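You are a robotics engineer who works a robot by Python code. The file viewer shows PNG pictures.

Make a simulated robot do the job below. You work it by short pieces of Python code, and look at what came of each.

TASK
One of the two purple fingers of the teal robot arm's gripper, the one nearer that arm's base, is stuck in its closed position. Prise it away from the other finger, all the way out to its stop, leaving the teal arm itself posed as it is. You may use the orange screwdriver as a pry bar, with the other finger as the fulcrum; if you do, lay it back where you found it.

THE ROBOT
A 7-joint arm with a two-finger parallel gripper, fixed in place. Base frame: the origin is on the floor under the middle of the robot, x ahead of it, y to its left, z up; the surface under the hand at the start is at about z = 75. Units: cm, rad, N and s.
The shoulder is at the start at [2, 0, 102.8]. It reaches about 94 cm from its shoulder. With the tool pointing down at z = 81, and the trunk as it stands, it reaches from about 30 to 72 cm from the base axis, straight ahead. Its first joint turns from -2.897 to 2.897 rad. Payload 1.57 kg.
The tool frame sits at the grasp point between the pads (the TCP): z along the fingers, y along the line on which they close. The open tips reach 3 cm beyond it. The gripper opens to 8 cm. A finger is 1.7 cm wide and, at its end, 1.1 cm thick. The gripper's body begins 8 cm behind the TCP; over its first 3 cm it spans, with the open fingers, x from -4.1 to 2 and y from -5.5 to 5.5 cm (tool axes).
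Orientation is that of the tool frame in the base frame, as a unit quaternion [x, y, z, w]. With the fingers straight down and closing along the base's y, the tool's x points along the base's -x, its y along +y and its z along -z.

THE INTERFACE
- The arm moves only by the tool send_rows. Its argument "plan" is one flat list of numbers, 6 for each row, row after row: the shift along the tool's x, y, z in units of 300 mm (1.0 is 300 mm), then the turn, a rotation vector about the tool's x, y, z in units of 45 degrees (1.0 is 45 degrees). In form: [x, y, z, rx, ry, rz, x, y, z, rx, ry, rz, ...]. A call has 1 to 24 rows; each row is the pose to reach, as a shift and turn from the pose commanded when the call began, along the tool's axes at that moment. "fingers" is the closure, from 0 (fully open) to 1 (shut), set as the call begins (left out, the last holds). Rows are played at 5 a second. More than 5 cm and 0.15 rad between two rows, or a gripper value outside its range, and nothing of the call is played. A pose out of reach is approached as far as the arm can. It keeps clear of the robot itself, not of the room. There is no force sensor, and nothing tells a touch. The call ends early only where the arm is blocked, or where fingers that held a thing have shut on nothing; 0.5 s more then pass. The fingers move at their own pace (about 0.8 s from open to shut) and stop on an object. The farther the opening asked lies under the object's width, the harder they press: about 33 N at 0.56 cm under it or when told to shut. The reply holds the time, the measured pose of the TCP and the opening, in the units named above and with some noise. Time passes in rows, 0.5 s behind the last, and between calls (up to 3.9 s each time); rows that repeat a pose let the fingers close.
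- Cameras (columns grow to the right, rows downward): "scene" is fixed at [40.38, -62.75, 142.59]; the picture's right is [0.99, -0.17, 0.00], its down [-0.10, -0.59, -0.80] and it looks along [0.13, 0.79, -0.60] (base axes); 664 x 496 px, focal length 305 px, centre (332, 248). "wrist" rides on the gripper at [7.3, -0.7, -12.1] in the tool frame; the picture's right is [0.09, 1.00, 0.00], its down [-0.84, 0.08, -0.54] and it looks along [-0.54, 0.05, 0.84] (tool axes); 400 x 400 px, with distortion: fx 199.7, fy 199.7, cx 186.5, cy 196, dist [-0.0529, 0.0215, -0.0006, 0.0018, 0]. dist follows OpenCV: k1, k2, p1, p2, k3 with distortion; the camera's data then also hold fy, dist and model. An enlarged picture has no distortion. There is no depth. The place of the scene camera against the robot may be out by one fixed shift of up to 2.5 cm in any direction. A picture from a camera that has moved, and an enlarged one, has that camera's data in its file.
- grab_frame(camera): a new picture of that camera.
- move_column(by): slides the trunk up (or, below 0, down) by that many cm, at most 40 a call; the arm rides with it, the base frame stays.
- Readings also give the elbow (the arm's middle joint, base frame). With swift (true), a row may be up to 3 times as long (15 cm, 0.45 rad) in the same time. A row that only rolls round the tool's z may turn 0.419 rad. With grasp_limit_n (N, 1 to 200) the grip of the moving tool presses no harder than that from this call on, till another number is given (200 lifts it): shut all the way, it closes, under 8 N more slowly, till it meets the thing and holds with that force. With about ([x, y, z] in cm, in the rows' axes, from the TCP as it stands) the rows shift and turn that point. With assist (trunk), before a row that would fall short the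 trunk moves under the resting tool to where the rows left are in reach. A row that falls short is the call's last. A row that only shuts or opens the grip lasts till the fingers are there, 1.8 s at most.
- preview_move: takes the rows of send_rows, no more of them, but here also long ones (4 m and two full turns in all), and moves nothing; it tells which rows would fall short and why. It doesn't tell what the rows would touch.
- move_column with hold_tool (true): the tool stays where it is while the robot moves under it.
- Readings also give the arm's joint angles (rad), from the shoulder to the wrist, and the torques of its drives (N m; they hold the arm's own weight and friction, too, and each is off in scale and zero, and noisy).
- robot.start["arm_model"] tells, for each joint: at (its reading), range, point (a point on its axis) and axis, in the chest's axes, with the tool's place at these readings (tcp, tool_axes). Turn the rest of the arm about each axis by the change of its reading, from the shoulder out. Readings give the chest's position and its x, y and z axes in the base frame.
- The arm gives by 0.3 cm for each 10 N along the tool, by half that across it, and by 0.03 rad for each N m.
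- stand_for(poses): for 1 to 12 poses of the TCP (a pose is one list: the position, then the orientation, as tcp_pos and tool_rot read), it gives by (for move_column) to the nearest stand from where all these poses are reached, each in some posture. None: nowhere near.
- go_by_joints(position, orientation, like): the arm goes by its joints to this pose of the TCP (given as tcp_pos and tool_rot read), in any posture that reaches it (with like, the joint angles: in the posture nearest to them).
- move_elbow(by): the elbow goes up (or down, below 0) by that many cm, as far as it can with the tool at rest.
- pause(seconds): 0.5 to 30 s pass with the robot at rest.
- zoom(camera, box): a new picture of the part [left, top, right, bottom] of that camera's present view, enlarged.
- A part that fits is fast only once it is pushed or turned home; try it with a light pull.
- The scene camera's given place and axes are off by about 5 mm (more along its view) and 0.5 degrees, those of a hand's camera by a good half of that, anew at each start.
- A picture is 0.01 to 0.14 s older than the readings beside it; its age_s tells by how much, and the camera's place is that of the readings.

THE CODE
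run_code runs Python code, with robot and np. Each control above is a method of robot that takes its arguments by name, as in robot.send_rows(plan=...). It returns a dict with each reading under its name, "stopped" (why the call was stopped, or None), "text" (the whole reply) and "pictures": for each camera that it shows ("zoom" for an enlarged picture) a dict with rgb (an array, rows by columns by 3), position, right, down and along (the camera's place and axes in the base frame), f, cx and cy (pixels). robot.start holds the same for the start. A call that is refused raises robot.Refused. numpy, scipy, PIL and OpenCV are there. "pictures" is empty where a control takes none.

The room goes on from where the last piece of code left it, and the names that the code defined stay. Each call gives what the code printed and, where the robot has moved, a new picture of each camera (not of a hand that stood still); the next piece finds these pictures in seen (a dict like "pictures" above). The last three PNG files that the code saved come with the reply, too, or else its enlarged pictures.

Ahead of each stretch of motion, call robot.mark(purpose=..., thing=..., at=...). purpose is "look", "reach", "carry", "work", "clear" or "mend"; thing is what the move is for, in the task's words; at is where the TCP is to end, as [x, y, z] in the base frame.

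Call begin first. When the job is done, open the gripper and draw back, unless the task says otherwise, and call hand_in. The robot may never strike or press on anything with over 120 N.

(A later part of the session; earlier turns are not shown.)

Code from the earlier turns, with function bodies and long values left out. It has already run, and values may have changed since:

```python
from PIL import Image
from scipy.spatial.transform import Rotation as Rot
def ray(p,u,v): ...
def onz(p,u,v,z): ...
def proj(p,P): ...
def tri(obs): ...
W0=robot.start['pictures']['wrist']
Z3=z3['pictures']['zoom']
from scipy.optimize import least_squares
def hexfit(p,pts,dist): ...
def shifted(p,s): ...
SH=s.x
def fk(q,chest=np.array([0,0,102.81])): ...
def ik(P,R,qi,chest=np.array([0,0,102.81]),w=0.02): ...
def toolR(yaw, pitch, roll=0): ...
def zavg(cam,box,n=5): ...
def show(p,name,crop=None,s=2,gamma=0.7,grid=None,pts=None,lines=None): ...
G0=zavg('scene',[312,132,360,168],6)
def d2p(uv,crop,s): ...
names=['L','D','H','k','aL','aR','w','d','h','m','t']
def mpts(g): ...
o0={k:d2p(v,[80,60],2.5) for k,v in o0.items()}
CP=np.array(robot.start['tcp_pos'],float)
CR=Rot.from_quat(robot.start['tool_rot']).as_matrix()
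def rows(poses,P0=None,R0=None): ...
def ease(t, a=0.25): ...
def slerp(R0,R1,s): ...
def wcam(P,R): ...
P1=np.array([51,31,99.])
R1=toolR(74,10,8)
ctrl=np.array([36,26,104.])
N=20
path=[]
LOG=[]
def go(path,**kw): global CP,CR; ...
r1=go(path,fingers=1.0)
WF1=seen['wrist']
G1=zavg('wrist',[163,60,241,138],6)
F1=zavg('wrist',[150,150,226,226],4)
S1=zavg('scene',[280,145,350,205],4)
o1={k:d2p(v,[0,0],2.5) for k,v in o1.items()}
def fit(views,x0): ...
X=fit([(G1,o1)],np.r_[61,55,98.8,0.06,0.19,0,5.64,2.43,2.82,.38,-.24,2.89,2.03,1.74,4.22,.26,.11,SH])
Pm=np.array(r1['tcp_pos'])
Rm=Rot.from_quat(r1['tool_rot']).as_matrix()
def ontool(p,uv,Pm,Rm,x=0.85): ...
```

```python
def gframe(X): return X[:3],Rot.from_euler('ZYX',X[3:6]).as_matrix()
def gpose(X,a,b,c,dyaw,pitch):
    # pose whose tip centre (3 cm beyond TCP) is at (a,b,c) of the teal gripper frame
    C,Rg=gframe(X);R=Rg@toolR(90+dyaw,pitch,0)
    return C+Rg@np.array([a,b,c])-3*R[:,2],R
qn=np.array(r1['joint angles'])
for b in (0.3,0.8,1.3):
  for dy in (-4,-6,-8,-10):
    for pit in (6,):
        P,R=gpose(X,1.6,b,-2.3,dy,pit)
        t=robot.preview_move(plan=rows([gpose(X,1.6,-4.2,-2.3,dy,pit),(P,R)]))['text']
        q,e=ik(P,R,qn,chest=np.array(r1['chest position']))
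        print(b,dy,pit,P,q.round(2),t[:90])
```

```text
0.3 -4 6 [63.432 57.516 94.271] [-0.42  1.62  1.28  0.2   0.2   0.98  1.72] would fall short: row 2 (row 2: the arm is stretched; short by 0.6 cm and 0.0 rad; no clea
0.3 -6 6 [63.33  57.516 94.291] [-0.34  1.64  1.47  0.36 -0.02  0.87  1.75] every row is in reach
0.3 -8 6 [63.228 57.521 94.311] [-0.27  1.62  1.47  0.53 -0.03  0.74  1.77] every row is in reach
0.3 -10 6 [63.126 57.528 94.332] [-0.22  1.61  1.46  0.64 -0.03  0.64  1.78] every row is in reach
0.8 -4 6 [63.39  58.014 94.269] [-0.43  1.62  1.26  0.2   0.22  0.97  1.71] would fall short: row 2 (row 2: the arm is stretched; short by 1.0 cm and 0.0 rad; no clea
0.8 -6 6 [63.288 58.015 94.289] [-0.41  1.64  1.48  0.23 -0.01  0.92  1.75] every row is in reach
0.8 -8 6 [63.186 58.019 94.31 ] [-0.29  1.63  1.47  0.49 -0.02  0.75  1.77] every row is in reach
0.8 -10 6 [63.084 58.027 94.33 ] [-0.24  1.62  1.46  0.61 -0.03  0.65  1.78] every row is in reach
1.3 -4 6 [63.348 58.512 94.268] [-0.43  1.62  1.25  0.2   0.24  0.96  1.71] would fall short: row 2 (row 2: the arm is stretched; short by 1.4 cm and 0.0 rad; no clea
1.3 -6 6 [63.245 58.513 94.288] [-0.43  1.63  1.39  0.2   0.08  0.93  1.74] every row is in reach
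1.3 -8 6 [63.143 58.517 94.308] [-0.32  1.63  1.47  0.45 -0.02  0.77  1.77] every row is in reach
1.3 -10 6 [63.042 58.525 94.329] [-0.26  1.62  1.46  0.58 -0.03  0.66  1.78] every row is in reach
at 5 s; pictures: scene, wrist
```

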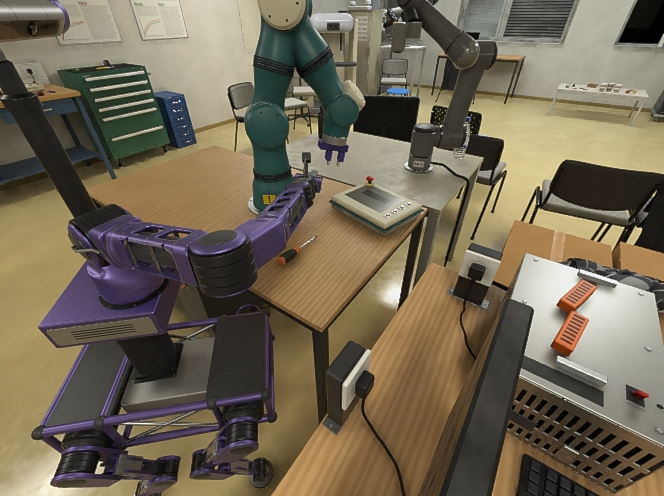

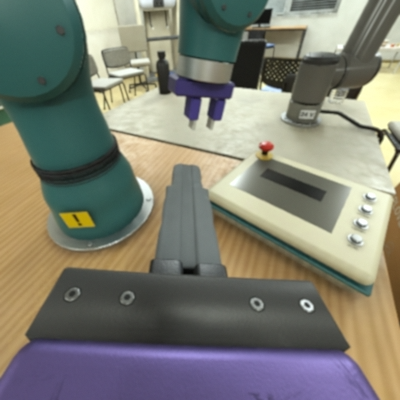

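```python
P2,R2=gpose(X,1.55,-4.7,-2.3,-8,6)
C,Rg=gframe(X)
ctrl=P2-9*Rg[:,1]
N=10;path=[]
for i in range(1,N+1):
    s=ease(i/N,0.3)
    path.append(((1-s)**2*CP+2*s*(1-s)*ctrl+s*s*P2,slerp(CR,R2,s)))
robot.mark(purpose='reach',thing="gap between the teal arm's purple fingers",at=P2.tolist())
r2=go(path)
```

```text
time_s: 7.7
tcp_pos: [63.26, 52.63, 94.31]
tool_rot: [0.593, 0.466, 0.425, -0.5]
opening: 0.0
joint angles: [-0.059, 1.614, 1.471, 0.824, -0.056, 0.648, 1.782]
joint torques: [-1.07, -20.29, 6.66, -1.3, 0.75, 0.01, -0.1]
elbow: [37.75, 5.74, 100.97]
joints allow a turn about the tool's z of: [1.396, -5.236]
trunk travel left (down, up): [-4.3, 7.2]
chest position: [-0.14, -0.07, 102.84]
chest axes: [[1.0, 0.0, 0.0], [0.0, 1.0, 0.0], [0.0, 0.0, 1.0]]
err(tool axes) [-0.082 -0.334  0.088] [-0.007 -0.004  0.003]
at 8 s; pictures: scene, wrist
```

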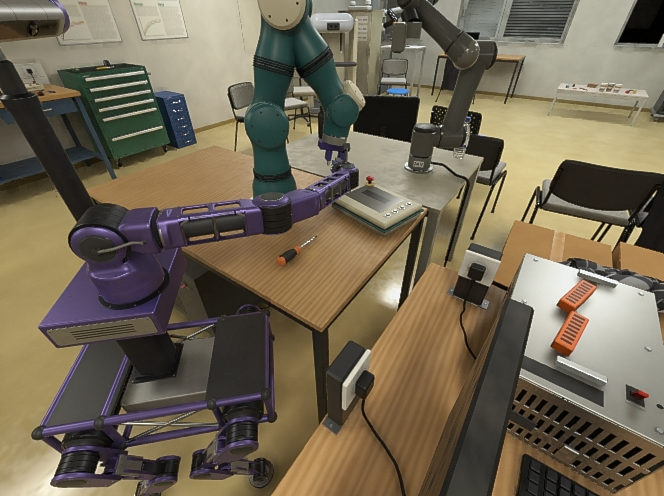

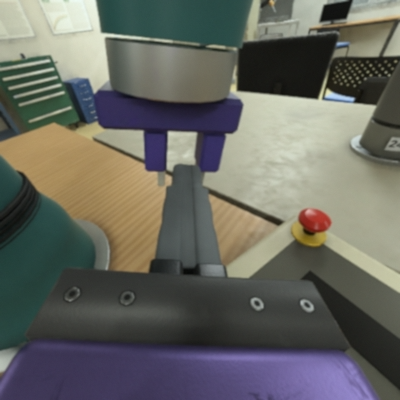

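```python
WF2=seen['wrist']
G2=zavg('wrist',[88,55,252,219],6)
def mproj(p,X,keys,dl=0):
    C,Rg=gframe(X);g=X[6:17].copy();g[4]-=dl;P=mpts(g)
    return [proj(p,C+Rg@P[k]) for k in keys]
show(G2,'g2.png',crop=[0,40,400,340],s=3,gamma=0.55,grid=20)
G2b=zavg('wrist',[135,105,235,205],6)
show(G2b,'g2b.png',s=2.5,gamma=0.55,grid=20,pts=mproj(G2b,X,list(o1)))
print(G2['position'],WF2['position'],G2['along'],WF2['along'])
for k,v in zip(o1,mproj(G2,X,list(o1))): print(k,((v-[0,40]+.5)*3).round(0))
```

```text
[ 63.82  41.48 103.16] [ 63.82  41.48 103.16] [-0.031  0.759 -0.65 ] [-0.031  0.759 -0.65 ]
Bxlfu [ 21. 179.]
Bxlfd [ 64. 392.]
Bxlbu [100. 101.]
Bxlbd [131. 285.]
Bzlfu [ 54. 138.]
Bzlbu [128.  66.]
Bzrfu [1097.  208.]
Bzlfd [108. 429.]
Bzrfd [1038.  462.]
Bxrfu [1121.  247.]
Bxrfd [1075.  432.]
Lxlbd [421. 620.]
Lxlfd [415. 719.]
Lzlfd [436. 736.]
Lzrfd [550. 737.]
Lxrfd [570. 720.]
Lxrfu [576. 461.]
Rxlbd [769. 626.]
Rxlfd [800. 721.]
Rzlfd [817. 738.]
Rzrfd [921. 738.]
Rxrfd [943. 722.]
Rxrfu [996. 475.]
at 8 s; pictures: g2.png, g2b.png
```

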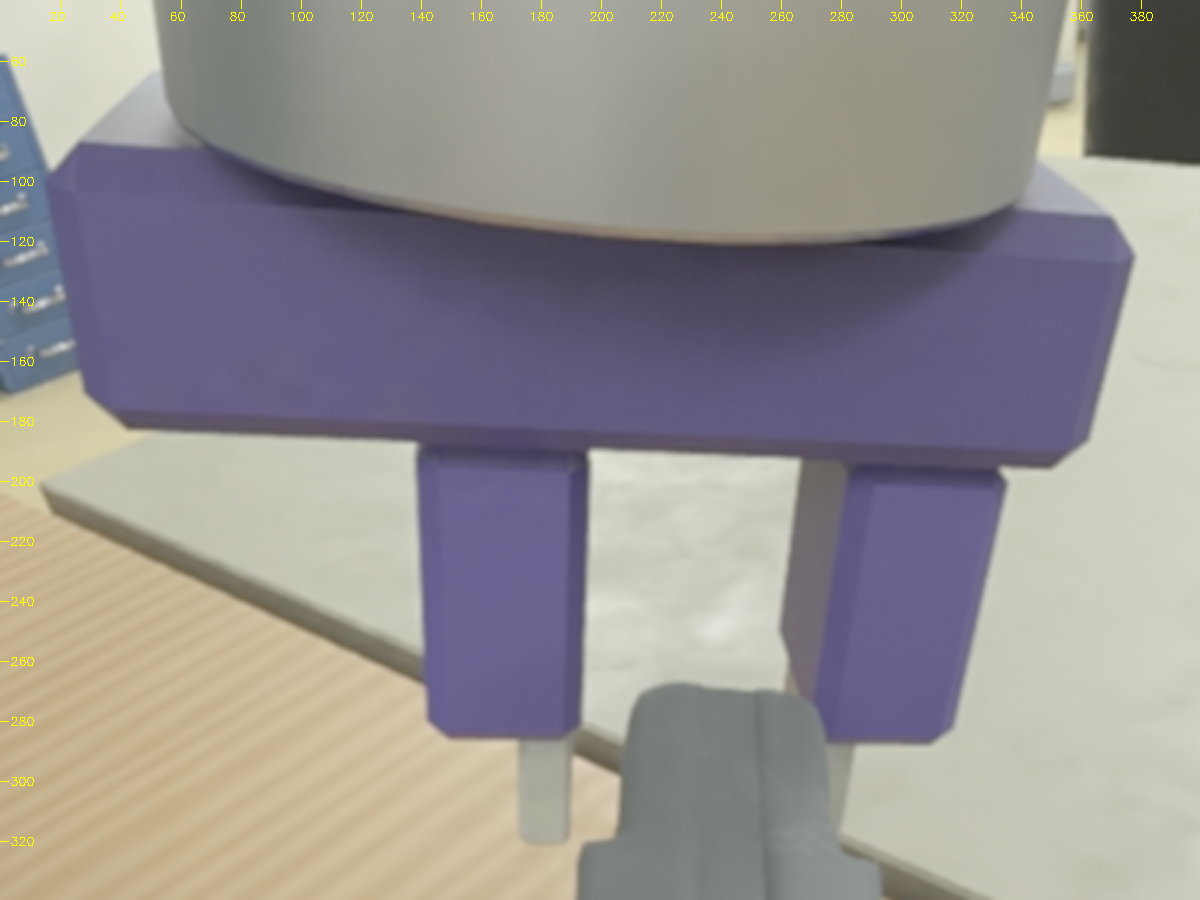

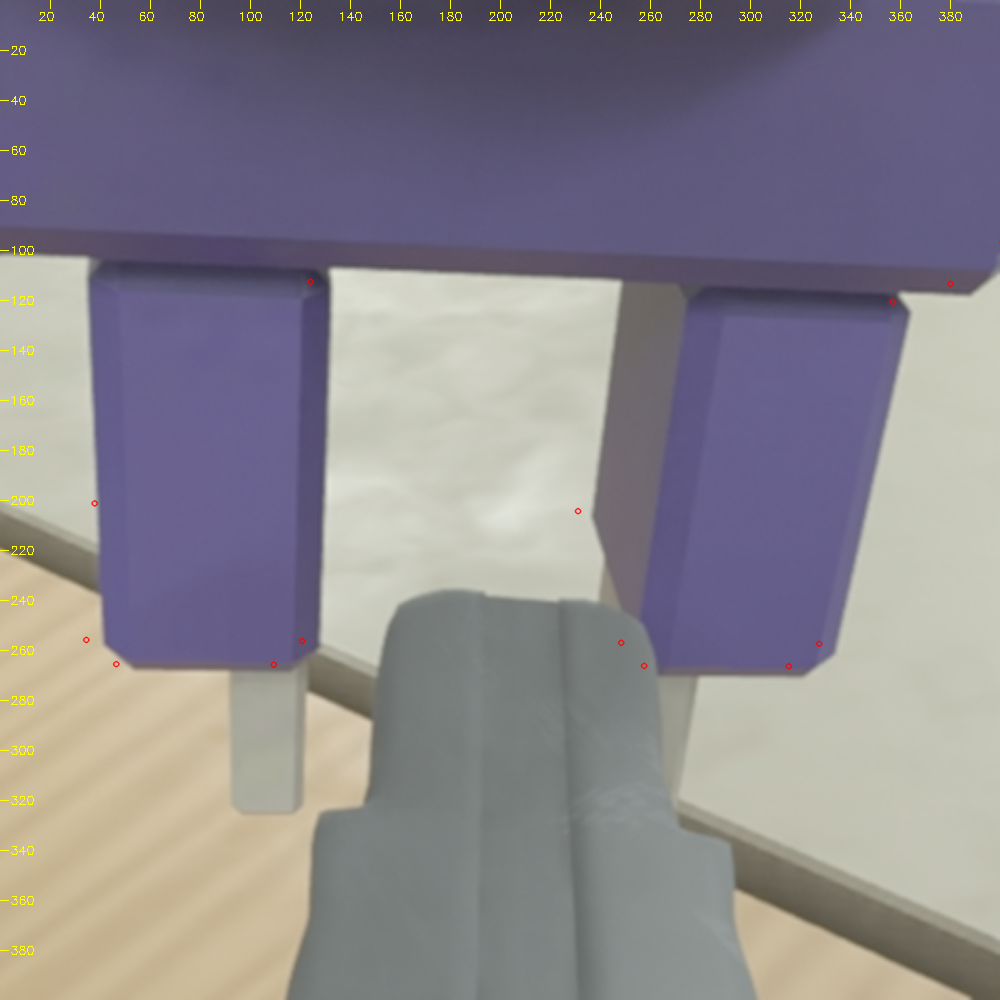

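```python
o2=dict(Bxlfu=(46,181),Bxlfd=(85,392),Bzlfu=(79,142),Bzrfu=(1112,216),Bzlfd=(127,429),Bzrfd=(1052,468),Bxrfu=(1135,255),Bxrfd=(1089,439),
 Lxlfd=(429,721),Lzlfd=(449,739),Lzrfd=(563,739),Lxrfd=(582,722),Lxrfu=(590,463),Lxlfu=(417,457),
 Rxlbd=(780,631),Rzrfd=(931,744),Rxrfd=(954,727),Rxrfu=(1007,482))
o2={k:d2p(v,[0,40],3) for k,v in o2.items()}
def rotcam(p,rv):
    q=dict(p);M=Rot.from_rotvec(rv).as_matrix()
    for k in ('right','down','along'): q[k]=M@p[k]
    return q
def f(x):
    C=x[:3];R=Rot.from_euler('ZYX',x[3:6]).as_matrix();P=mpts(x[6:17]);sh=x[17:20]
    r=[np.concatenate([proj(rotcam(shifted(G0,sh),x[26:29]),C+R@P[k])-v for k,v in o0.items()])/0.8,(sh-SH)/1.2,x[26:29]/0.008]
    r+=[np.concatenate([proj(rotcam(shifted(G1,x[20:23]),x[23:26]),C+R@P[k])-v for k,v in o1.items()])/0.6,x[20:23]/0.15,x[23:26]/0.004]
    r.append(np.concatenate([proj(G2,C+R@P[k])-v for k,v in o2.items()])/0.5)
    return np.concatenate(r)
s=least_squares(f,np.r_[X[:20],np.zeros(9)]);X2=s.x
print('C',s.x[:3],'ypr',np.degrees(s.x[3:6]),dict(zip(names,s.x[6:17].round(2).tolist())),s.x[17:],np.sqrt(np.mean(s.fun**2)))
print('sd',np.sqrt(np.diag(np.linalg.inv(s.jac.T@s.jac)))[:6])
C,Rg=gframe(X2)
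# tool pose from the camera pose
R00=Rot.from_quat(robot.start['tool_rot']).as_matrix()
def camM(p): return np.c_[p['right'],p['down'],p['along']]
Mtc=np.mean([R00.T@camM(W0),Rot.from_quat(r1['tool_rot']).as_matrix().T@camM(WF1)],0)
def toolfromcam(p):
    R=Rot.from_matrix(camM(p)@np.linalg.inv(Mtc)).as_matrix();return p['position']-R@np.array([7.3,-0.7,-12.1]),R
for nm,(Pm,Rm) in dict(read=(np.array(r2['tcp_pos']),Rot.from_quat(r2['tool_rot']).as_matrix()),cam=toolfromcam(G2),cmd=(CP,CR)).items():
    print(nm,Pm,'tip in g',Rg.T@(Pm+3*Rm[:,2]-C),'z',Rg.T@Rm[:,2],'y',Rg.T@Rm[:,1])
print(toolfromcam(W0)[0],robot.start['tcp_pos'],toolfromcam(WF1)[0],r1['tcp_pos'])
print({k:(v['position'] if k=='wrist' else None) for k,v in r2['pictures'].items()})
Pm,Rm=toolfromcam(G2)
for uv in [(398,605),(520,598),(642,622),(378,665),(658,675),(371,770),(665,770),(366,806),(679,827)]:
    t=ontool(G2b,d2p(uv,[0,0],2.5),Pm,Rm);print(t,Rg.T@(Pm+Rm@t-C))
```

```text
C [62.429 60.217 96.37 ] ypr [ 4.048 11.5   -0.907] {'L': 5.92, 'D': 2.48, 'H': 2.95, 'k': 0.39, 'aL': -0.22, 'aR': 3.08, 'w': 2.14, 'd': 1.75, 'h': 4.46, 'm': 0.28, 't': 0.14} [ 1.011  1.15  -2.532  0.044 -0.037 -0.035 -0.001 -0.001 -0.002 -0.005
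  0.01  -0.003] 0.6547237655271811
sd [0.01  0.101 0.038 0.004 0.001 0.003]
read [63.26 52.63 94.31] tip in g [ 1.097 -4.636 -2.376] z [ 0.133  0.986 -0.098] y [ 0.991 -0.134 -0.002]
cam [63.455 52.473 94.259] tip in g [ 1.283 -4.807 -2.394] z [ 0.132  0.986 -0.099] y [ 0.991 -0.133 -0.002]
cmd [63.601 52.534 94.336] tip in g [ 1.397 -4.753 -2.273] z [ 0.126  0.988 -0.094] y [ 0.992 -0.126  0.001]
[  0.596  41.875 108.927] [0.62, 41.72, 109.07] [51.067 31.242 99.072] [50.89, 31.16, 99.1]
{}
[ 0.85  -1.056  2.262] [ 0.152 -5.311 -1.472]
[ 0.85  -0.09   2.601] [ 1.154 -5.105 -1.508]
[0.85  0.885 2.339] [ 2.086 -5.493 -1.484]
[ 0.85  -1.147  1.162] [-0.083 -6.383 -1.363]
[0.85  0.957 1.396] [ 2.034 -6.433 -1.391]
[ 0.85  -1.098 -0.444] [-0.246 -7.975 -1.204]
[ 0.85   0.917 -0.102] [ 1.796 -7.905 -1.242]
[ 0.85  -1.099 -0.932] [-0.312 -8.455 -1.156]
[ 0.85   0.962 -0.875] [ 1.738 -8.673 -1.166]
at 8 s; pictures: none, as the robot has not moved
```

```python
P3=CP+Rg@np.array([1.62-1.20,0.95+4.8,0.05]);R3=CR
N=6;path=[(CP+(P3-CP)*ease(i/N,0.3),R3) for i in range(1,N+1)]
t=robot.preview_move(plan=rows(path))['text'];print(t)
if 'every row' in t:
    robot.mark(purpose='reach',thing="gap between the teal arm's purple fingers",at=P3.tolist())
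    r3=go(path)
    G3=zavg('wrist',[100,110,270,280],4)
    show(G3,'g3.png',s=2.5,gamma=0.55,grid=20,pts=mproj(G3,X2,list(o2)+['Rxlfu','Rxlfd']))
    Pm,Rm=toolfromcam(G3);print('tip',Rg.T@(Pm+3*Rm[:,2]-C))
    G3s=zavg('scene',[312,132,360,168],3)
    show(G3s,'g3s.png',s=1.5,gamma=0.55,grid=20,pts=list(o0.values()))
```

```text
every row is in reach
time_s: 9.1
tcp_pos: [63.42, 58.18, 94.3]
tool_rot: [0.593, 0.467, 0.425, -0.501]
opening: 0.0
joint angles: [-0.304, 1.625, 1.466, 0.469, -0.03, 0.757, 1.777]
joint torques: [-0.57, -22.37, 4.63, -1.07, 0.85, -0.12, -0.05]
elbow: [35.2, 14.28, 100.53]
joints allow a turn about the tool's z of: [1.222, -4.887]
trunk travel left (down, up): [-4.3, 7.2]
chest position: [-0.14, -0.07, 102.84]
chest axes: [[1.0, 0.0, 0.0], [0.0, 1.0, 0.0], [0.0, 0.0, 1.0]]
err(tool axes) [ 0.035 -0.184 -0.135] [-0.005 -0.004  0.003]
tip [ 1.75   0.916 -2.234]
at 9 s; pictures: scene, wrist, g3.png, g3s.png
```

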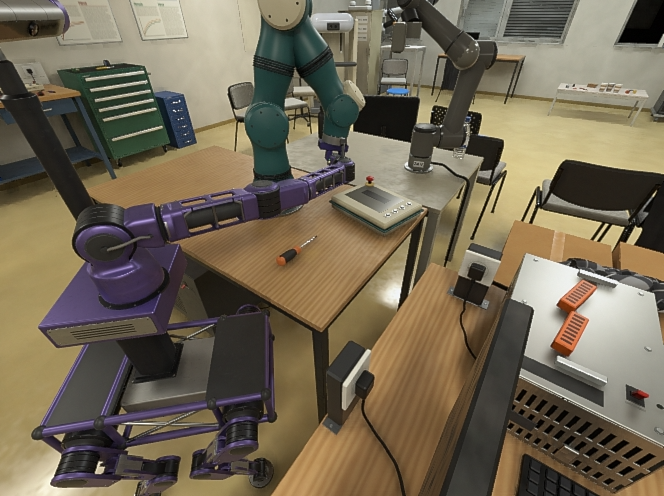

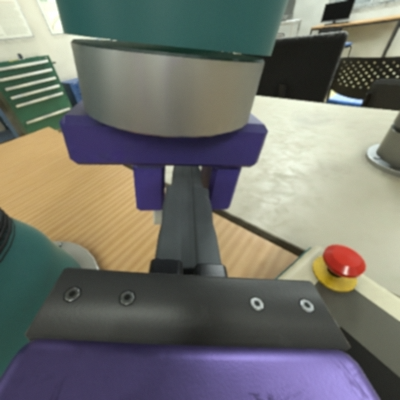

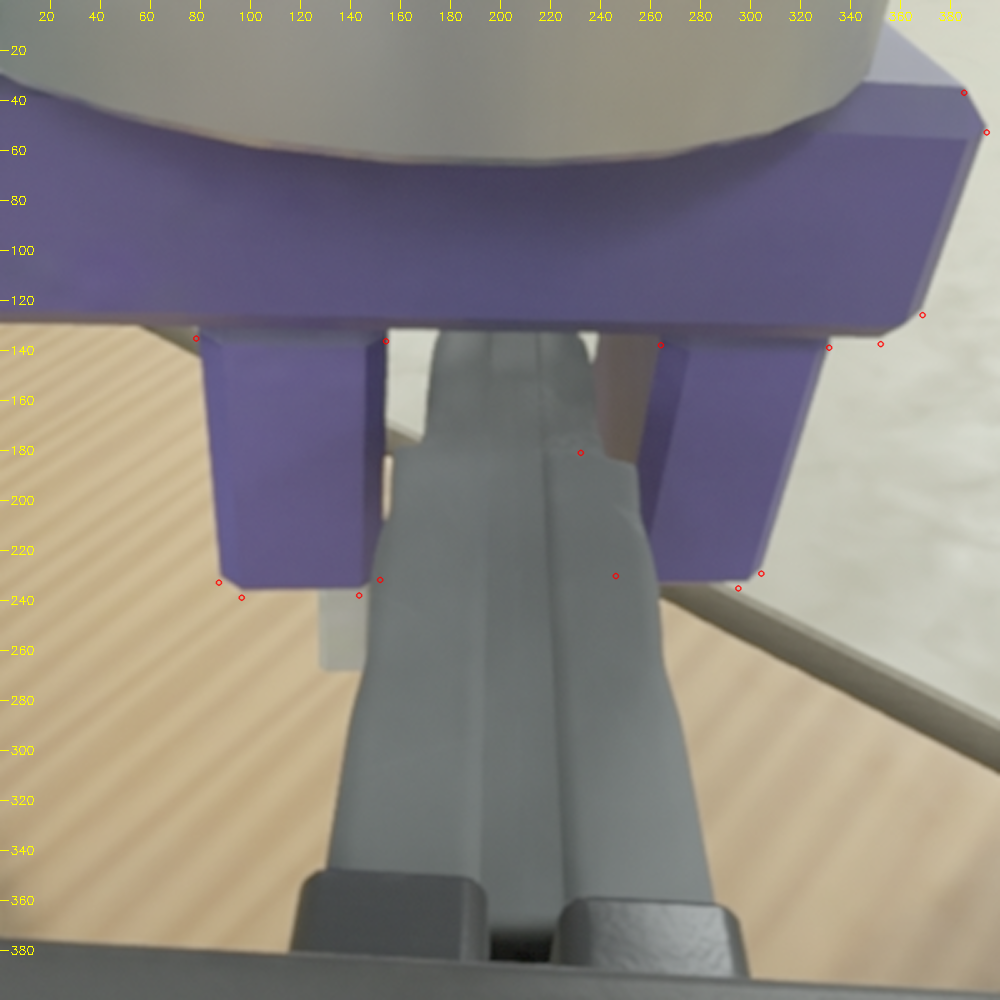

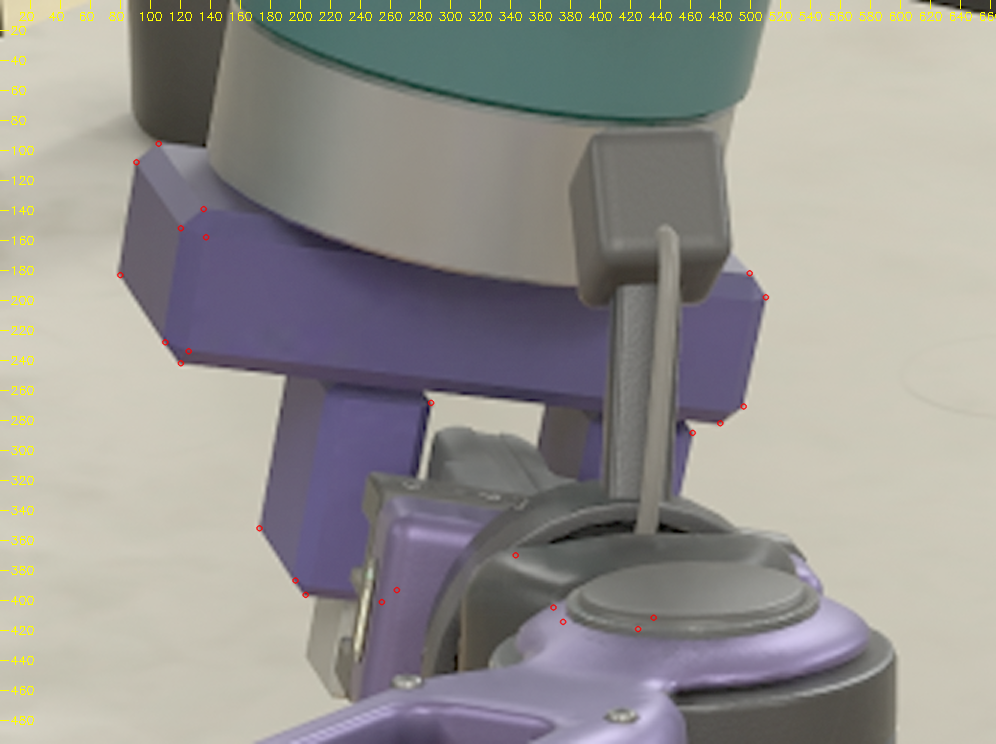

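```python
def spread(op,sh,n=2):
    Pt=P3-sh*R3[:,1]
    path=[(CP+(Pt-CP)*min(1,(i+1)/n),R3) for i in range(1,n+1)]
    return go(path,fingers=float(1-op/8))
def look(tag,dl=0):
    G=zavg('wrist',[50,90,275,315],3)
    show(G,tag+'.png',crop=[0,0,400,300],s=3,gamma=0.55,grid=20,pts=mproj(G,X2,list(o2)+['Rxlfu','Rxlfd'],dl))
    Pm,Rm=toolfromcam(G);print('tip',Rg.T@(Pm+3*Rm[:,2]-C))
    Gs=zavg('scene',[312,132,360,168],3)
    show(Gs,tag+'s.png',s=1.5,gamma=0.55,grid=20,pts=list(o0.values()))
    return G,Gs
robot.mark(purpose='work',thing="stuck purple finger, prised away from the other finger",at=(P3-1.43*R3[:,1]).tolist())
r4=spread(1.85,0.22)
G4,G4s=look('g4')
```

```text
time_s: 9.9
tcp_pos: [63.06, 58.23, 94.24]
tool_rot: [0.59, 0.469, 0.423, -0.502]
opening: 1.64
joint angles: [-0.291, 1.625, 1.464, 0.501, -0.03, 0.745, 1.777]
joint torques: [-0.58, -21.4, 4.79, -3.01, 0.79, -1.15, -0.08]
elbow: [35.57, 13.62, 100.47]
joints allow a turn about the tool's z of: [1.222, -4.887]
trunk travel left (down, up): [-4.3, 7.2]
chest position: [-0.18, -0.1, 102.84]
chest axes: [[1.0, 0.0, 0.0005], [0.0, 1.0, 0.0004], [-0.0005, -0.0004, 1.0]]
err(tool axes) [-0.089 -0.307 -0.089] [ 0.002 -0.005  0.001]
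tip [ 1.423  0.909 -2.274]
at 10 s; pictures: scene, wrist, g4.png, g4s.png
```

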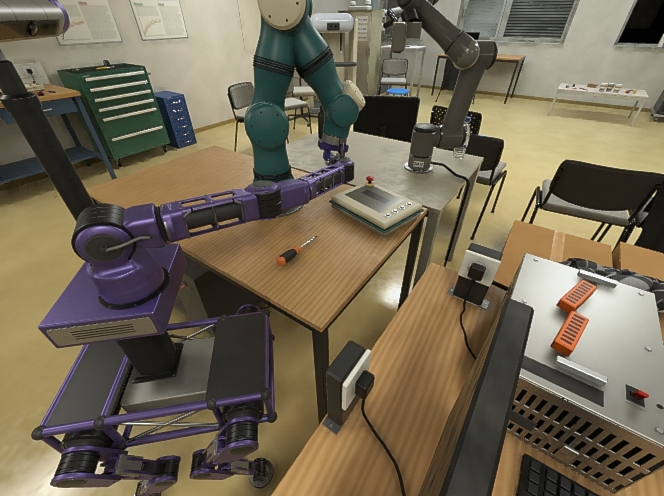

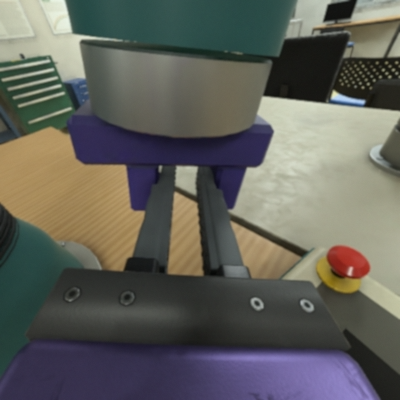

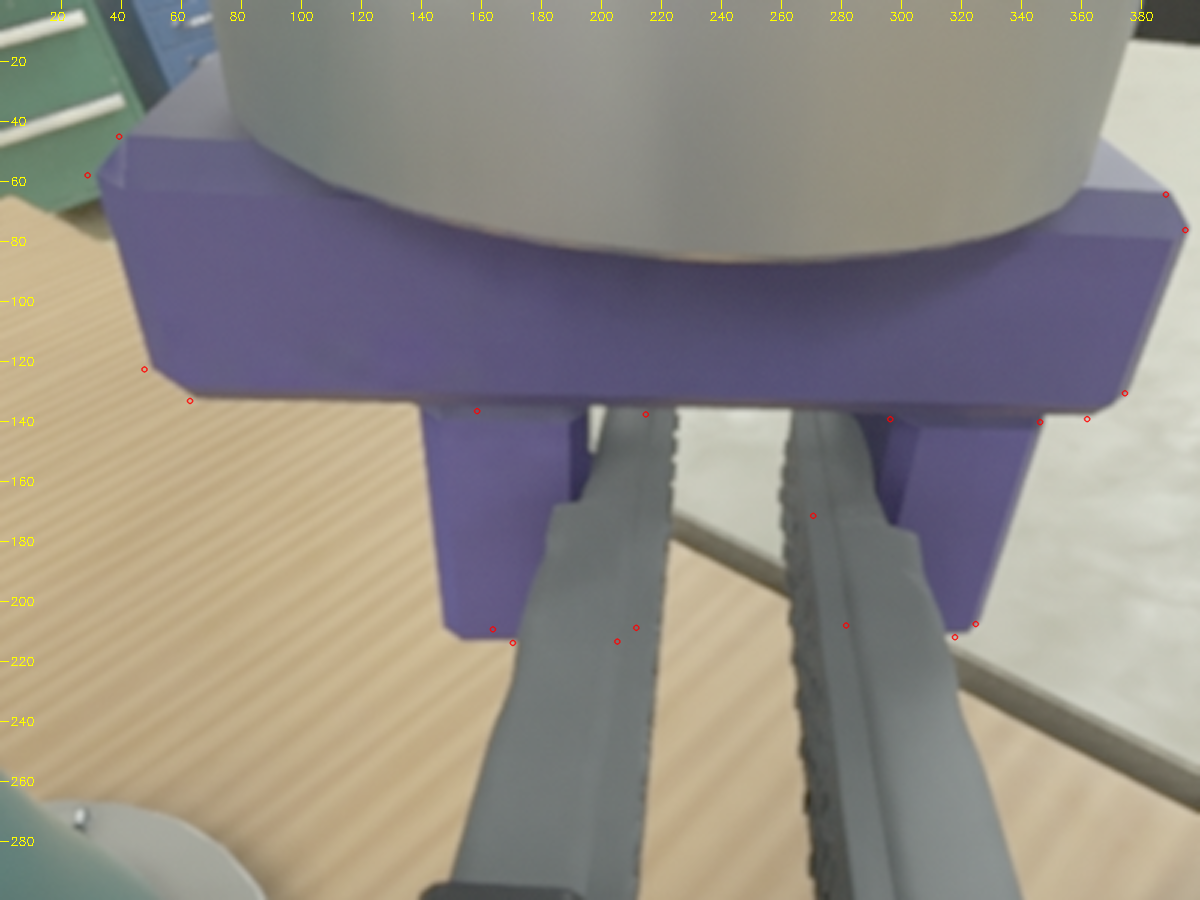

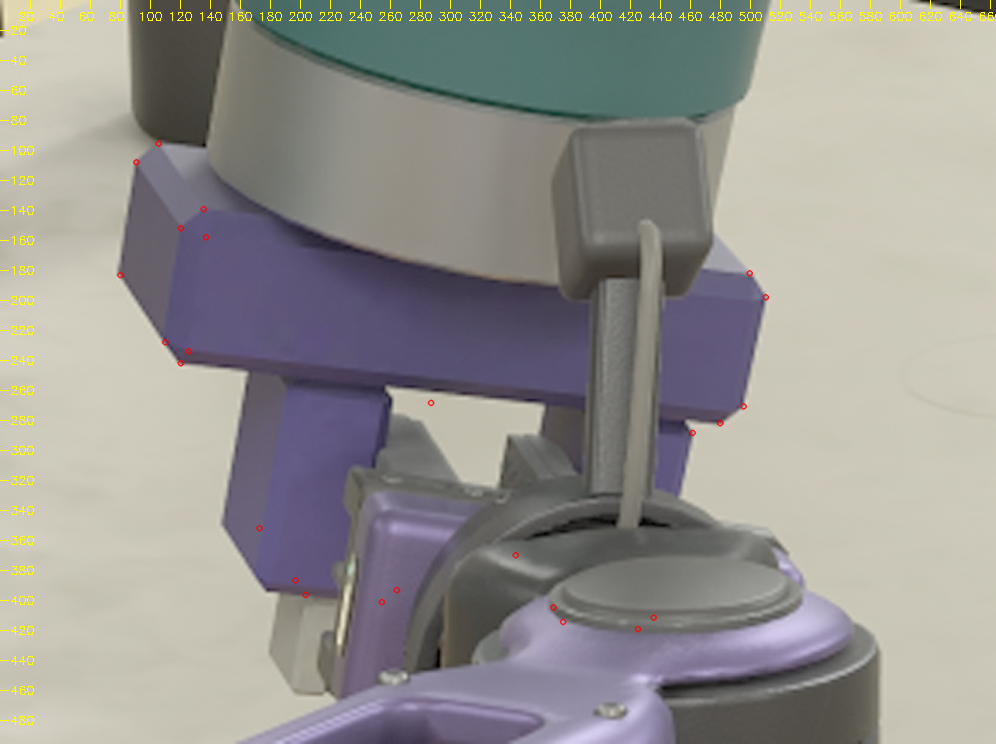

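```python
for op,sh in ((2.6,0.68),(3.35,1.05),(4.15,1.36)):
    r5=spread(op,sh,n=1)
    if r5['stopped'] or op-r5['opening']>0.5: break
G5,G5s=look('g5',2.86)
```

```text
time_s: 10.4
tcp_pos: [62.69, 58.15, 94.29]
tool_rot: [0.589, 0.47, 0.421, -0.504]
opening: 2.46
joint angles: [-0.276, 1.621, 1.464, 0.534, -0.028, 0.737, 1.775]
joint torques: [-0.03, -21.39, 5.02, -3.08, 0.7, -0.97, -0.06]
elbow: [35.79, 13.26, 100.28]
joints allow a turn about the tool's z of: [1.396, -5.061]
trunk travel left (down, up): [-4.3, 7.2]
chest position: [-0.16, -0.08, 102.83]
chest axes: [[1.0, 0.0, 0.0003], [0.0, 1.0, 0.0001], [-0.0003, -0.0001, 1.0]]
err(tool axes) [-0.125 -0.215 -0.186] [ 0.008 -0.006  0.002]
time_s: 11.1
tcp_pos: [62.43, 58.31, 94.45]
tool_rot: [0.587, 0.471, 0.421, -0.506]
opening: 3.16
joint angles: [-0.262, 1.62, 1.463, 0.567, -0.028, 0.721, 1.775]
joint torques: [-0.22, -21.19, 5.27, -3.29, 0.69, -1.28, -0.09]
elbow: [35.76, 12.5, 100.58]
joints allow a turn about the tool's z of: [1.396, -5.061]
trunk travel left (down, up): [-4.3, 7.2]
chest position: [-0.17, -0.09, 102.84]
chest axes: [[1.0, 0.0, 0.0004], [0.0, 1.0, 0.0003], [-0.0004, -0.0003, 1.0]]
err(tool axes) [-0.001 -0.14  -0.057] [ 0.014 -0.003  0.001]
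time_s: 11.7
tcp_pos: [61.96, 58.23, 94.52]
tool_rot: [0.588, 0.469, 0.423, -0.505]
opening: 3.86
joint angles: [-0.241, 1.618, 1.463, 0.614, -0.026, 0.691, 1.775]
joint torques: [-0.71, -20.35, 5.05, -2.0, 0.49, -1.02, -0.04]
elbow: [36.11, 12.09, 100.57]
joints allow a turn about the tool's z of: [1.396, -5.061]
trunk travel left (down, up): [-4.3, 7.2]
chest position: [-0.16, -0.09, 102.84]
chest axes: [[1.0, 0.0, 0.0003], [0.0, 1.0, 0.0003], [-0.0003, -0.0003, 1.0]]
err(tool axes) [-0.038 -0.299 -0.16 ] [ 0.008 -0.001  0.001]
tip [ 0.279  1.199 -2.244]
at 12 s; pictures: scene, wrist, g5.png, g5s.png
```

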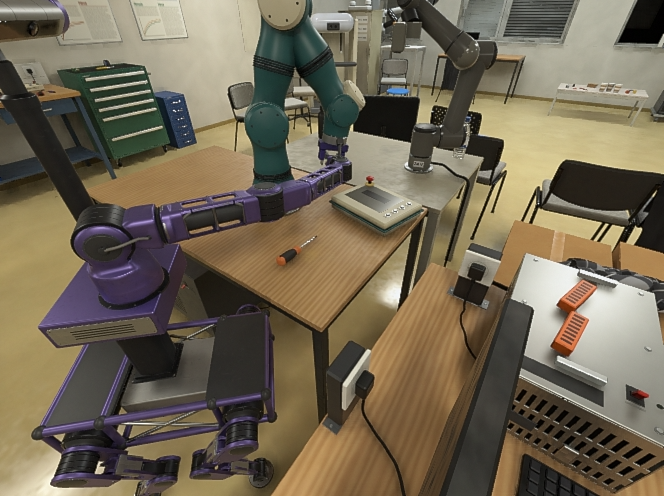

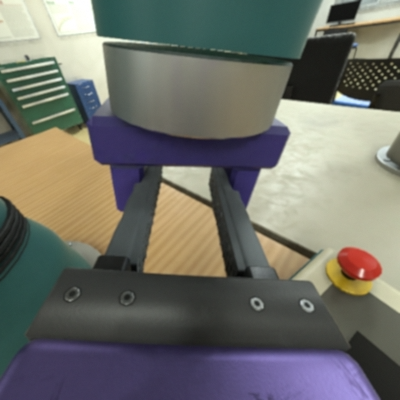

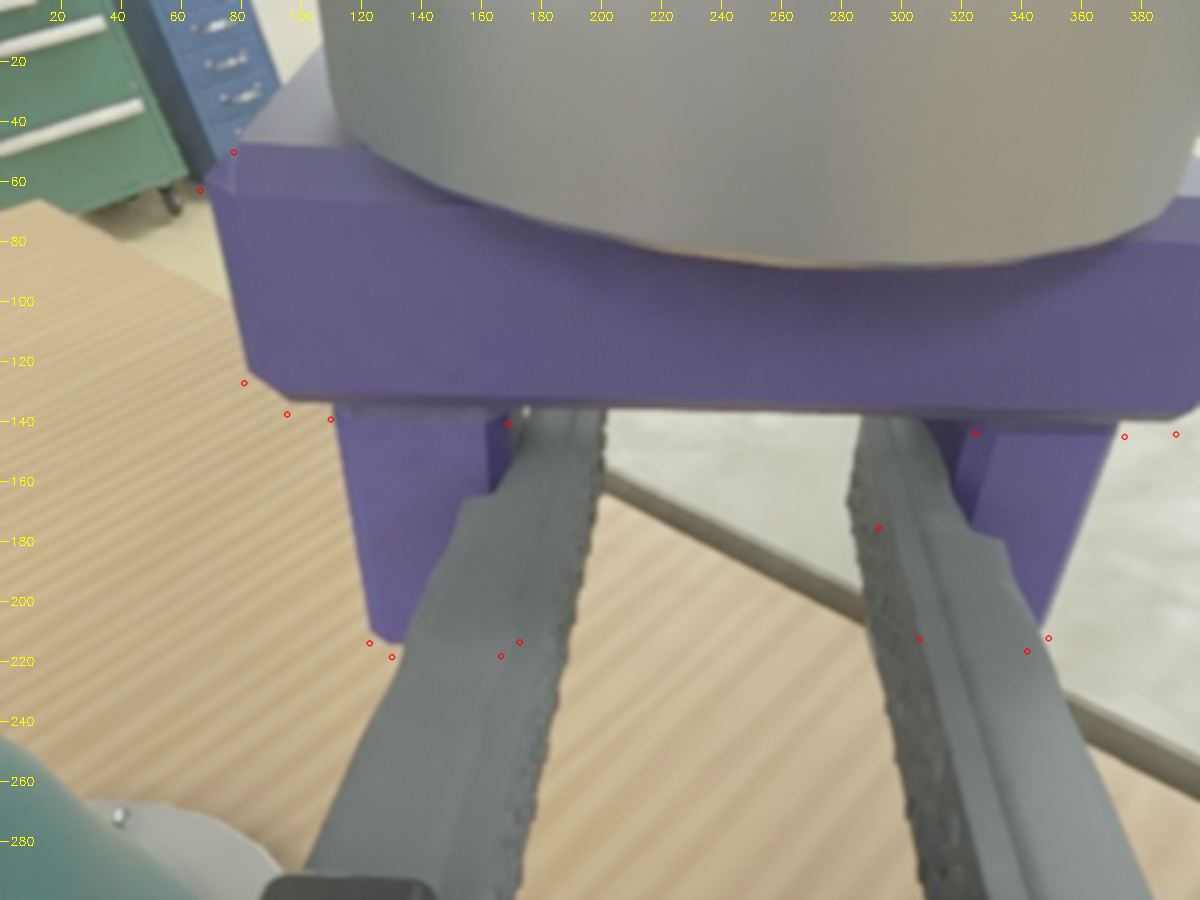

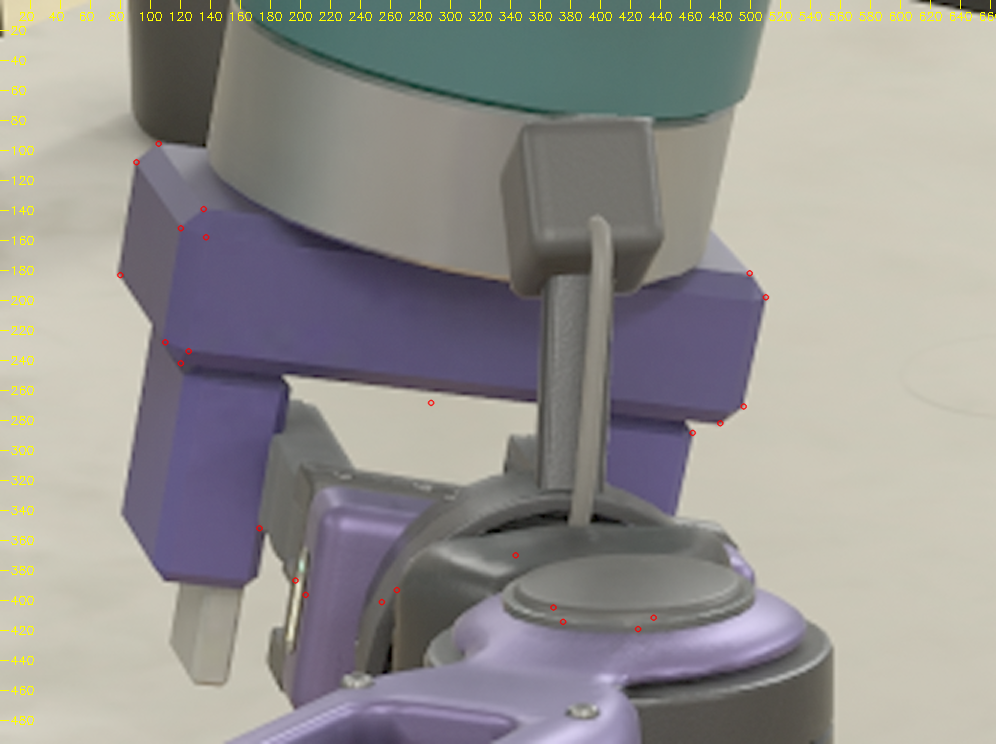

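```python
r6=spread(4.6,1.45,n=1)
G6,G6s=look('g6',2.86)
def edge(p,rows_,lo,hi):
    out=[]
    for v in rows_:
        im=np.array(p['rgb'],float)[v-1:v+2,lo:hi].mean(0);g=im[:,1]
        th=(g[:5].mean()+g.min())/2
        i=np.argmax(g<th);out.append(lo+i-1+(g[i-1]-th)/(g[i-1]-g[i]))
    return np.array(out)
for nm,p in (('start',G0),('4',G4s),('5',G5s),('6',G6s)): print(nm,edge(p,[280,300,320],60,230),'body',edge(p,[140,160],60,110))
```

```text
time_s: 16.9
tcp_pos: [61.95, 58.23, 94.51]
tool_rot: [0.587, 0.471, 0.422, -0.506]
opening: 4.05
joint angles: [-0.243, 1.618, 1.463, 0.609, -0.024, 0.696, 1.772]
joint torques: [-0.96, -20.24, 4.76, -1.75, 0.1, -0.46, -0.27]
elbow: [36.11, 12.09, 100.57]
joints allow a turn about the tool's z of: [1.396, -5.061]
trunk travel left (down, up): [-4.3, 7.2]
chest position: [-0.15, -0.09, 102.84]
chest axes: [[1.0, 0.0, 0.0002], [0.0, 1.0, 0.0002], [-0.0002, -0.0002, 1.0]]
err(tool axes) [-0.049 -0.217 -0.159] [ 0.013 -0.002 -0.   ]
tip [ 0.265  1.201 -2.254]
start [184.547 181.052 177.519] body [84.571 81.595]
4 [158.526 155.642 151.841] body [84.571 81.564]
5 [90.756 87.239 84.287] body [84.57  81.562]
6 [90.466 87.078 84.136] body [84.492 81.349]
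at 17 s; pictures: scene, wrist, g6.png, g6s.png
```

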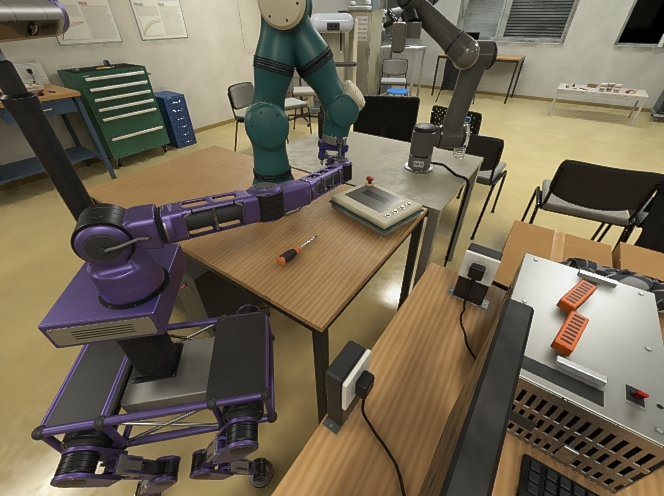

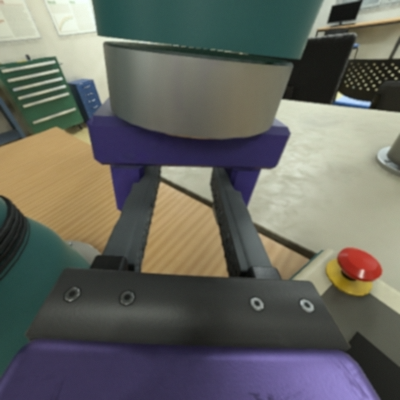

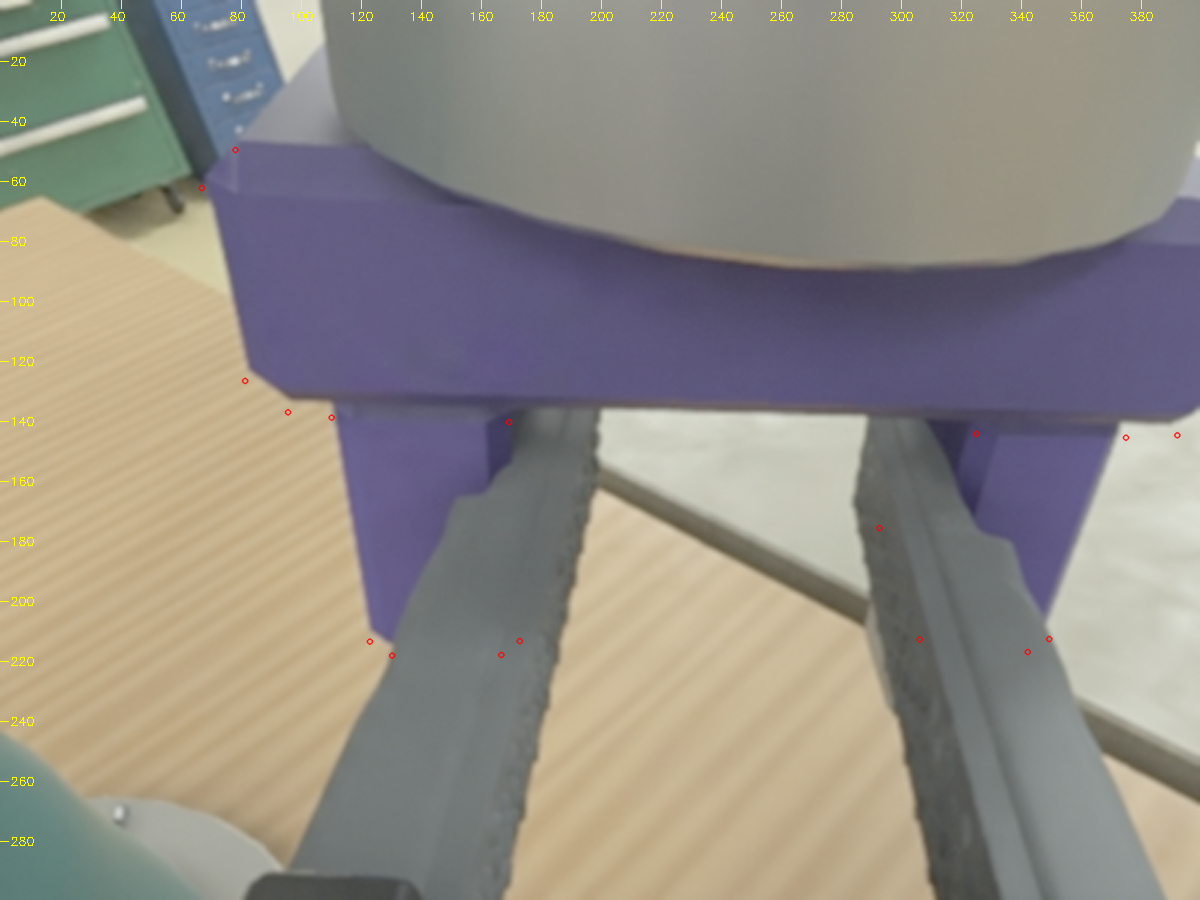

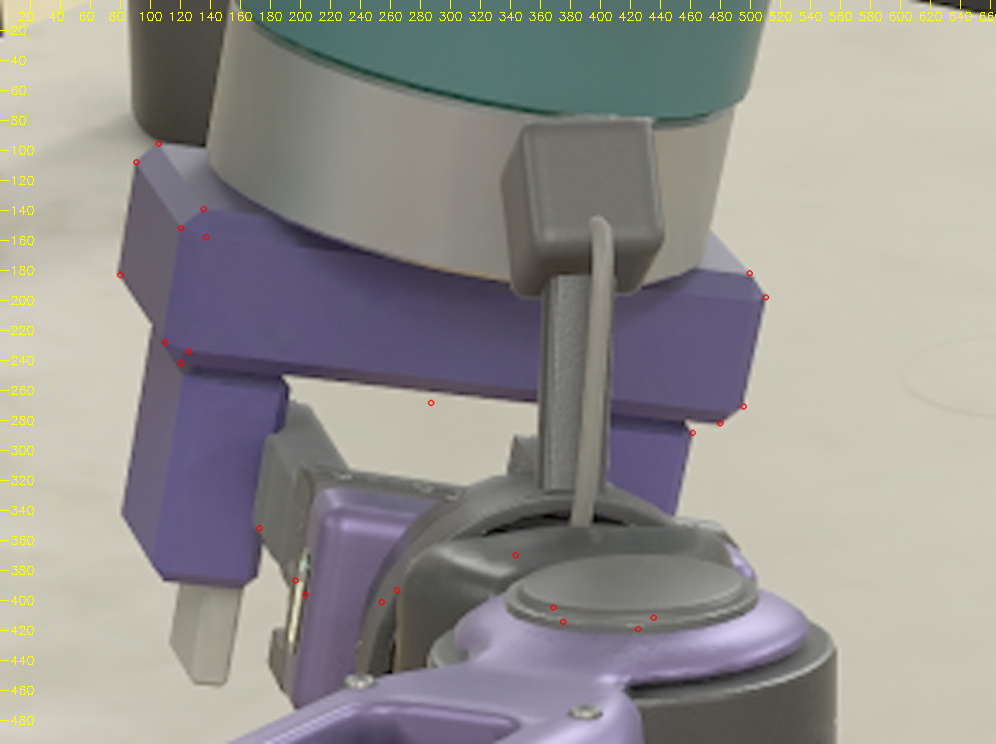

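```python
P7=CP-7*Rg[:,1];P8=CP-19*Rg[:,1]+np.array([-4,0,2.])
robot.mark(purpose='clear',thing="teal arm's gripper",at=P8.tolist())
path=[(CP,CR)]+[(CP+(P7-CP)*s,CR) for s in (0.12,0.38,0.7,1.0)]
r7=go(path,fingers=float(1-2.4/8))
if r7['stopped'] is None and np.linalg.norm(np.array(r7['tcp_pos'])-P7)<1:
    path=[(CP+(P8-CP)*s,CR) for s in (0.18,0.44,0.7,0.9,1.0)]
    r8=go(path,fingers=0.0)
    G8s=zavg('scene',[312,132,360,168],4)
    show(G8s,'g8s.png',s=1.5,gamma=0.55,grid=20,pts=list(o0.values()))
    print(edge(G8s,[280,300,320],60,230),'body',edge(G8s,[140,160],60,110))
    Z3b=zavg('scene',[200,0,450,260],1)
    Image.fromarray(np.hstack([Z3['rgb'],Z3b['rgb'].astype(np.uint8)])).save('cmp.png')
```

```text
time_s: 18.8
tcp_pos: [62.61, 51.5, 94.61]
tool_rot: [0.589, 0.469, 0.426, -0.502]
opening: 2.37
joint angles: [0.003, 1.616, 1.487, 0.932, -0.082, 0.604, 1.791]
joint torques: [-1.57, -20.48, 7.01, -1.19, 0.71, 0.0, -0.02]
elbow: [38.05, 3.46, 100.62]
joints allow a turn about the tool's z of: [1.571, -5.236]
trunk travel left (down, up): [-4.3, 7.2]
chest position: [-0.09, -0.03, 102.84]
chest axes: [[1.0, 0.0, 0.0], [0.0, 1.0, 0.0], [0.0, 0.0, 1.0]]
err(tool axes) [ 0.002 -0.089  0.094] [ 0.001 -0.001 -0.003]
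time_s: 20.3
tcp_pos: [59.36, 39.54, 96.77]
tool_rot: [0.588, 0.469, 0.427, -0.502]
opening: 7.93
joint angles: [0.382, 1.56, 1.478, 1.381, -0.082, 0.543, 1.81]
joint torques: [-1.41, -16.92, 8.07, -1.23, 0.69, -0.05, -0.11]
elbow: [36.63, -10.05, 102.78]
joints allow a turn about the tool's z of: [1.92, -5.411]
trunk travel left (down, up): [-4.3, 7.2]
chest position: [-0.09, -0.03, 102.88]
chest axes: [[1.0, 0.0, -0.0001], [0.0, 1.0, -0.0001], [0.0001, 0.0001, 1.0]]
err(tool axes) [-0.05  -0.216  0.099] [ 0.001  0.001 -0.005]
[90.33  87.091 83.958] body [84.47 81.37]
at 20 s; pictures: scene, wrist, g8s.png, cmp.png
```

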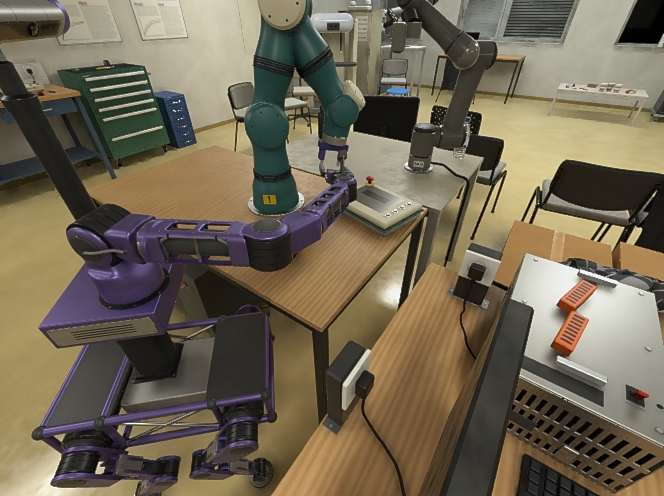

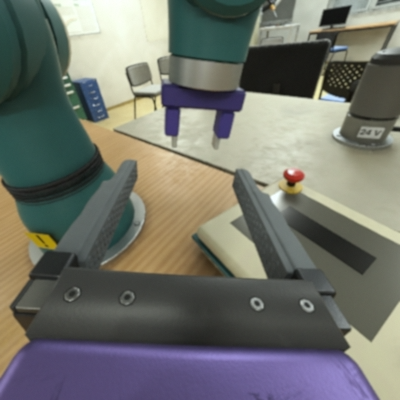

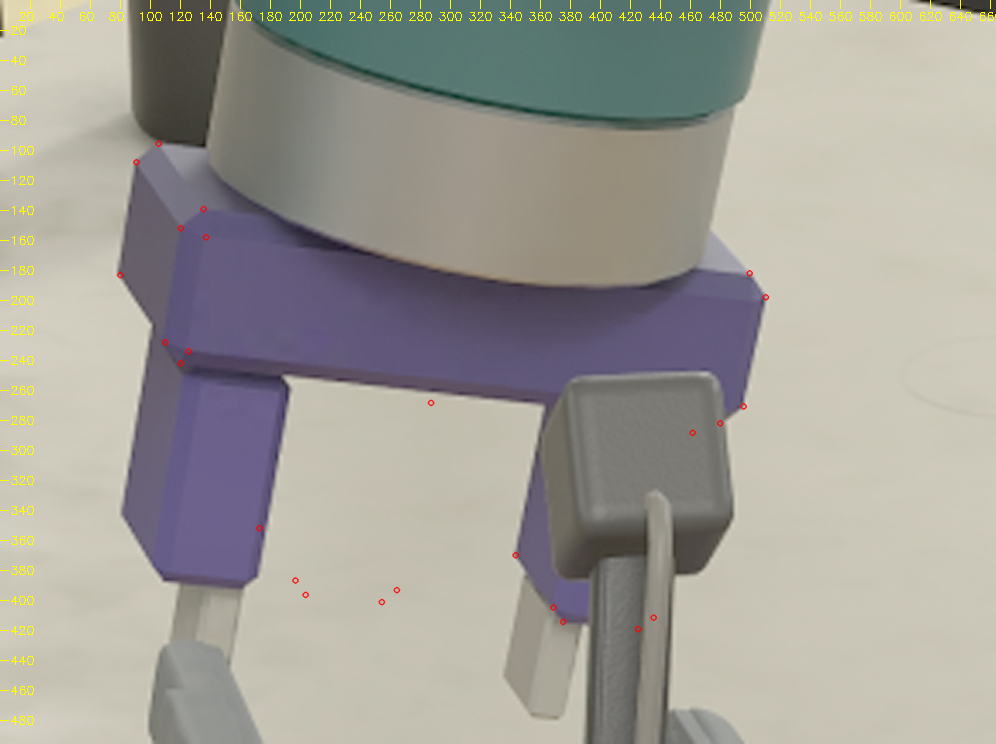

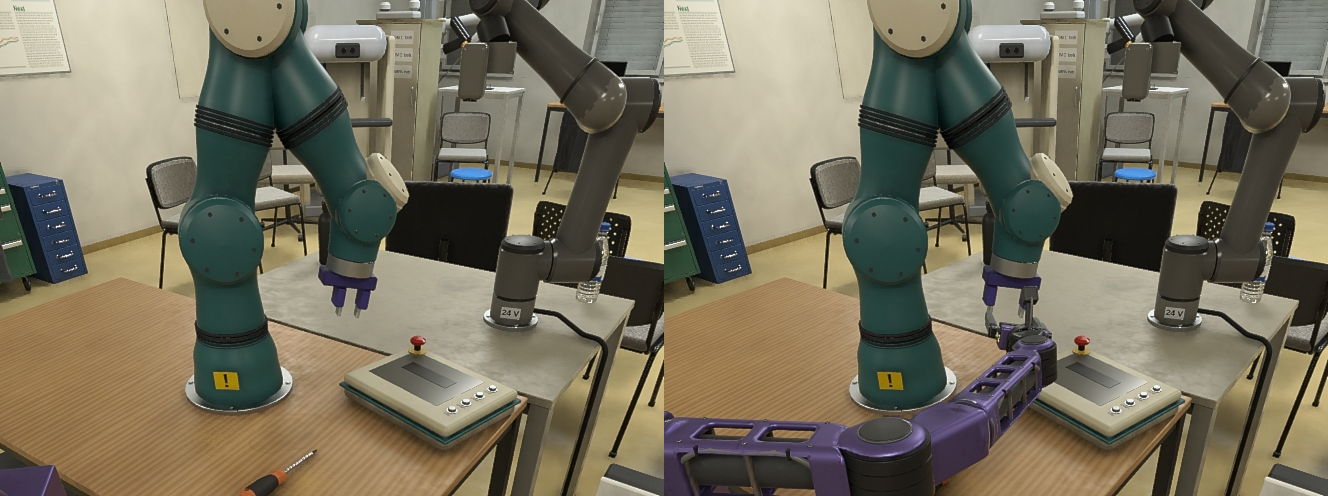

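Request:
hand_in()

```text
Handed in.
```

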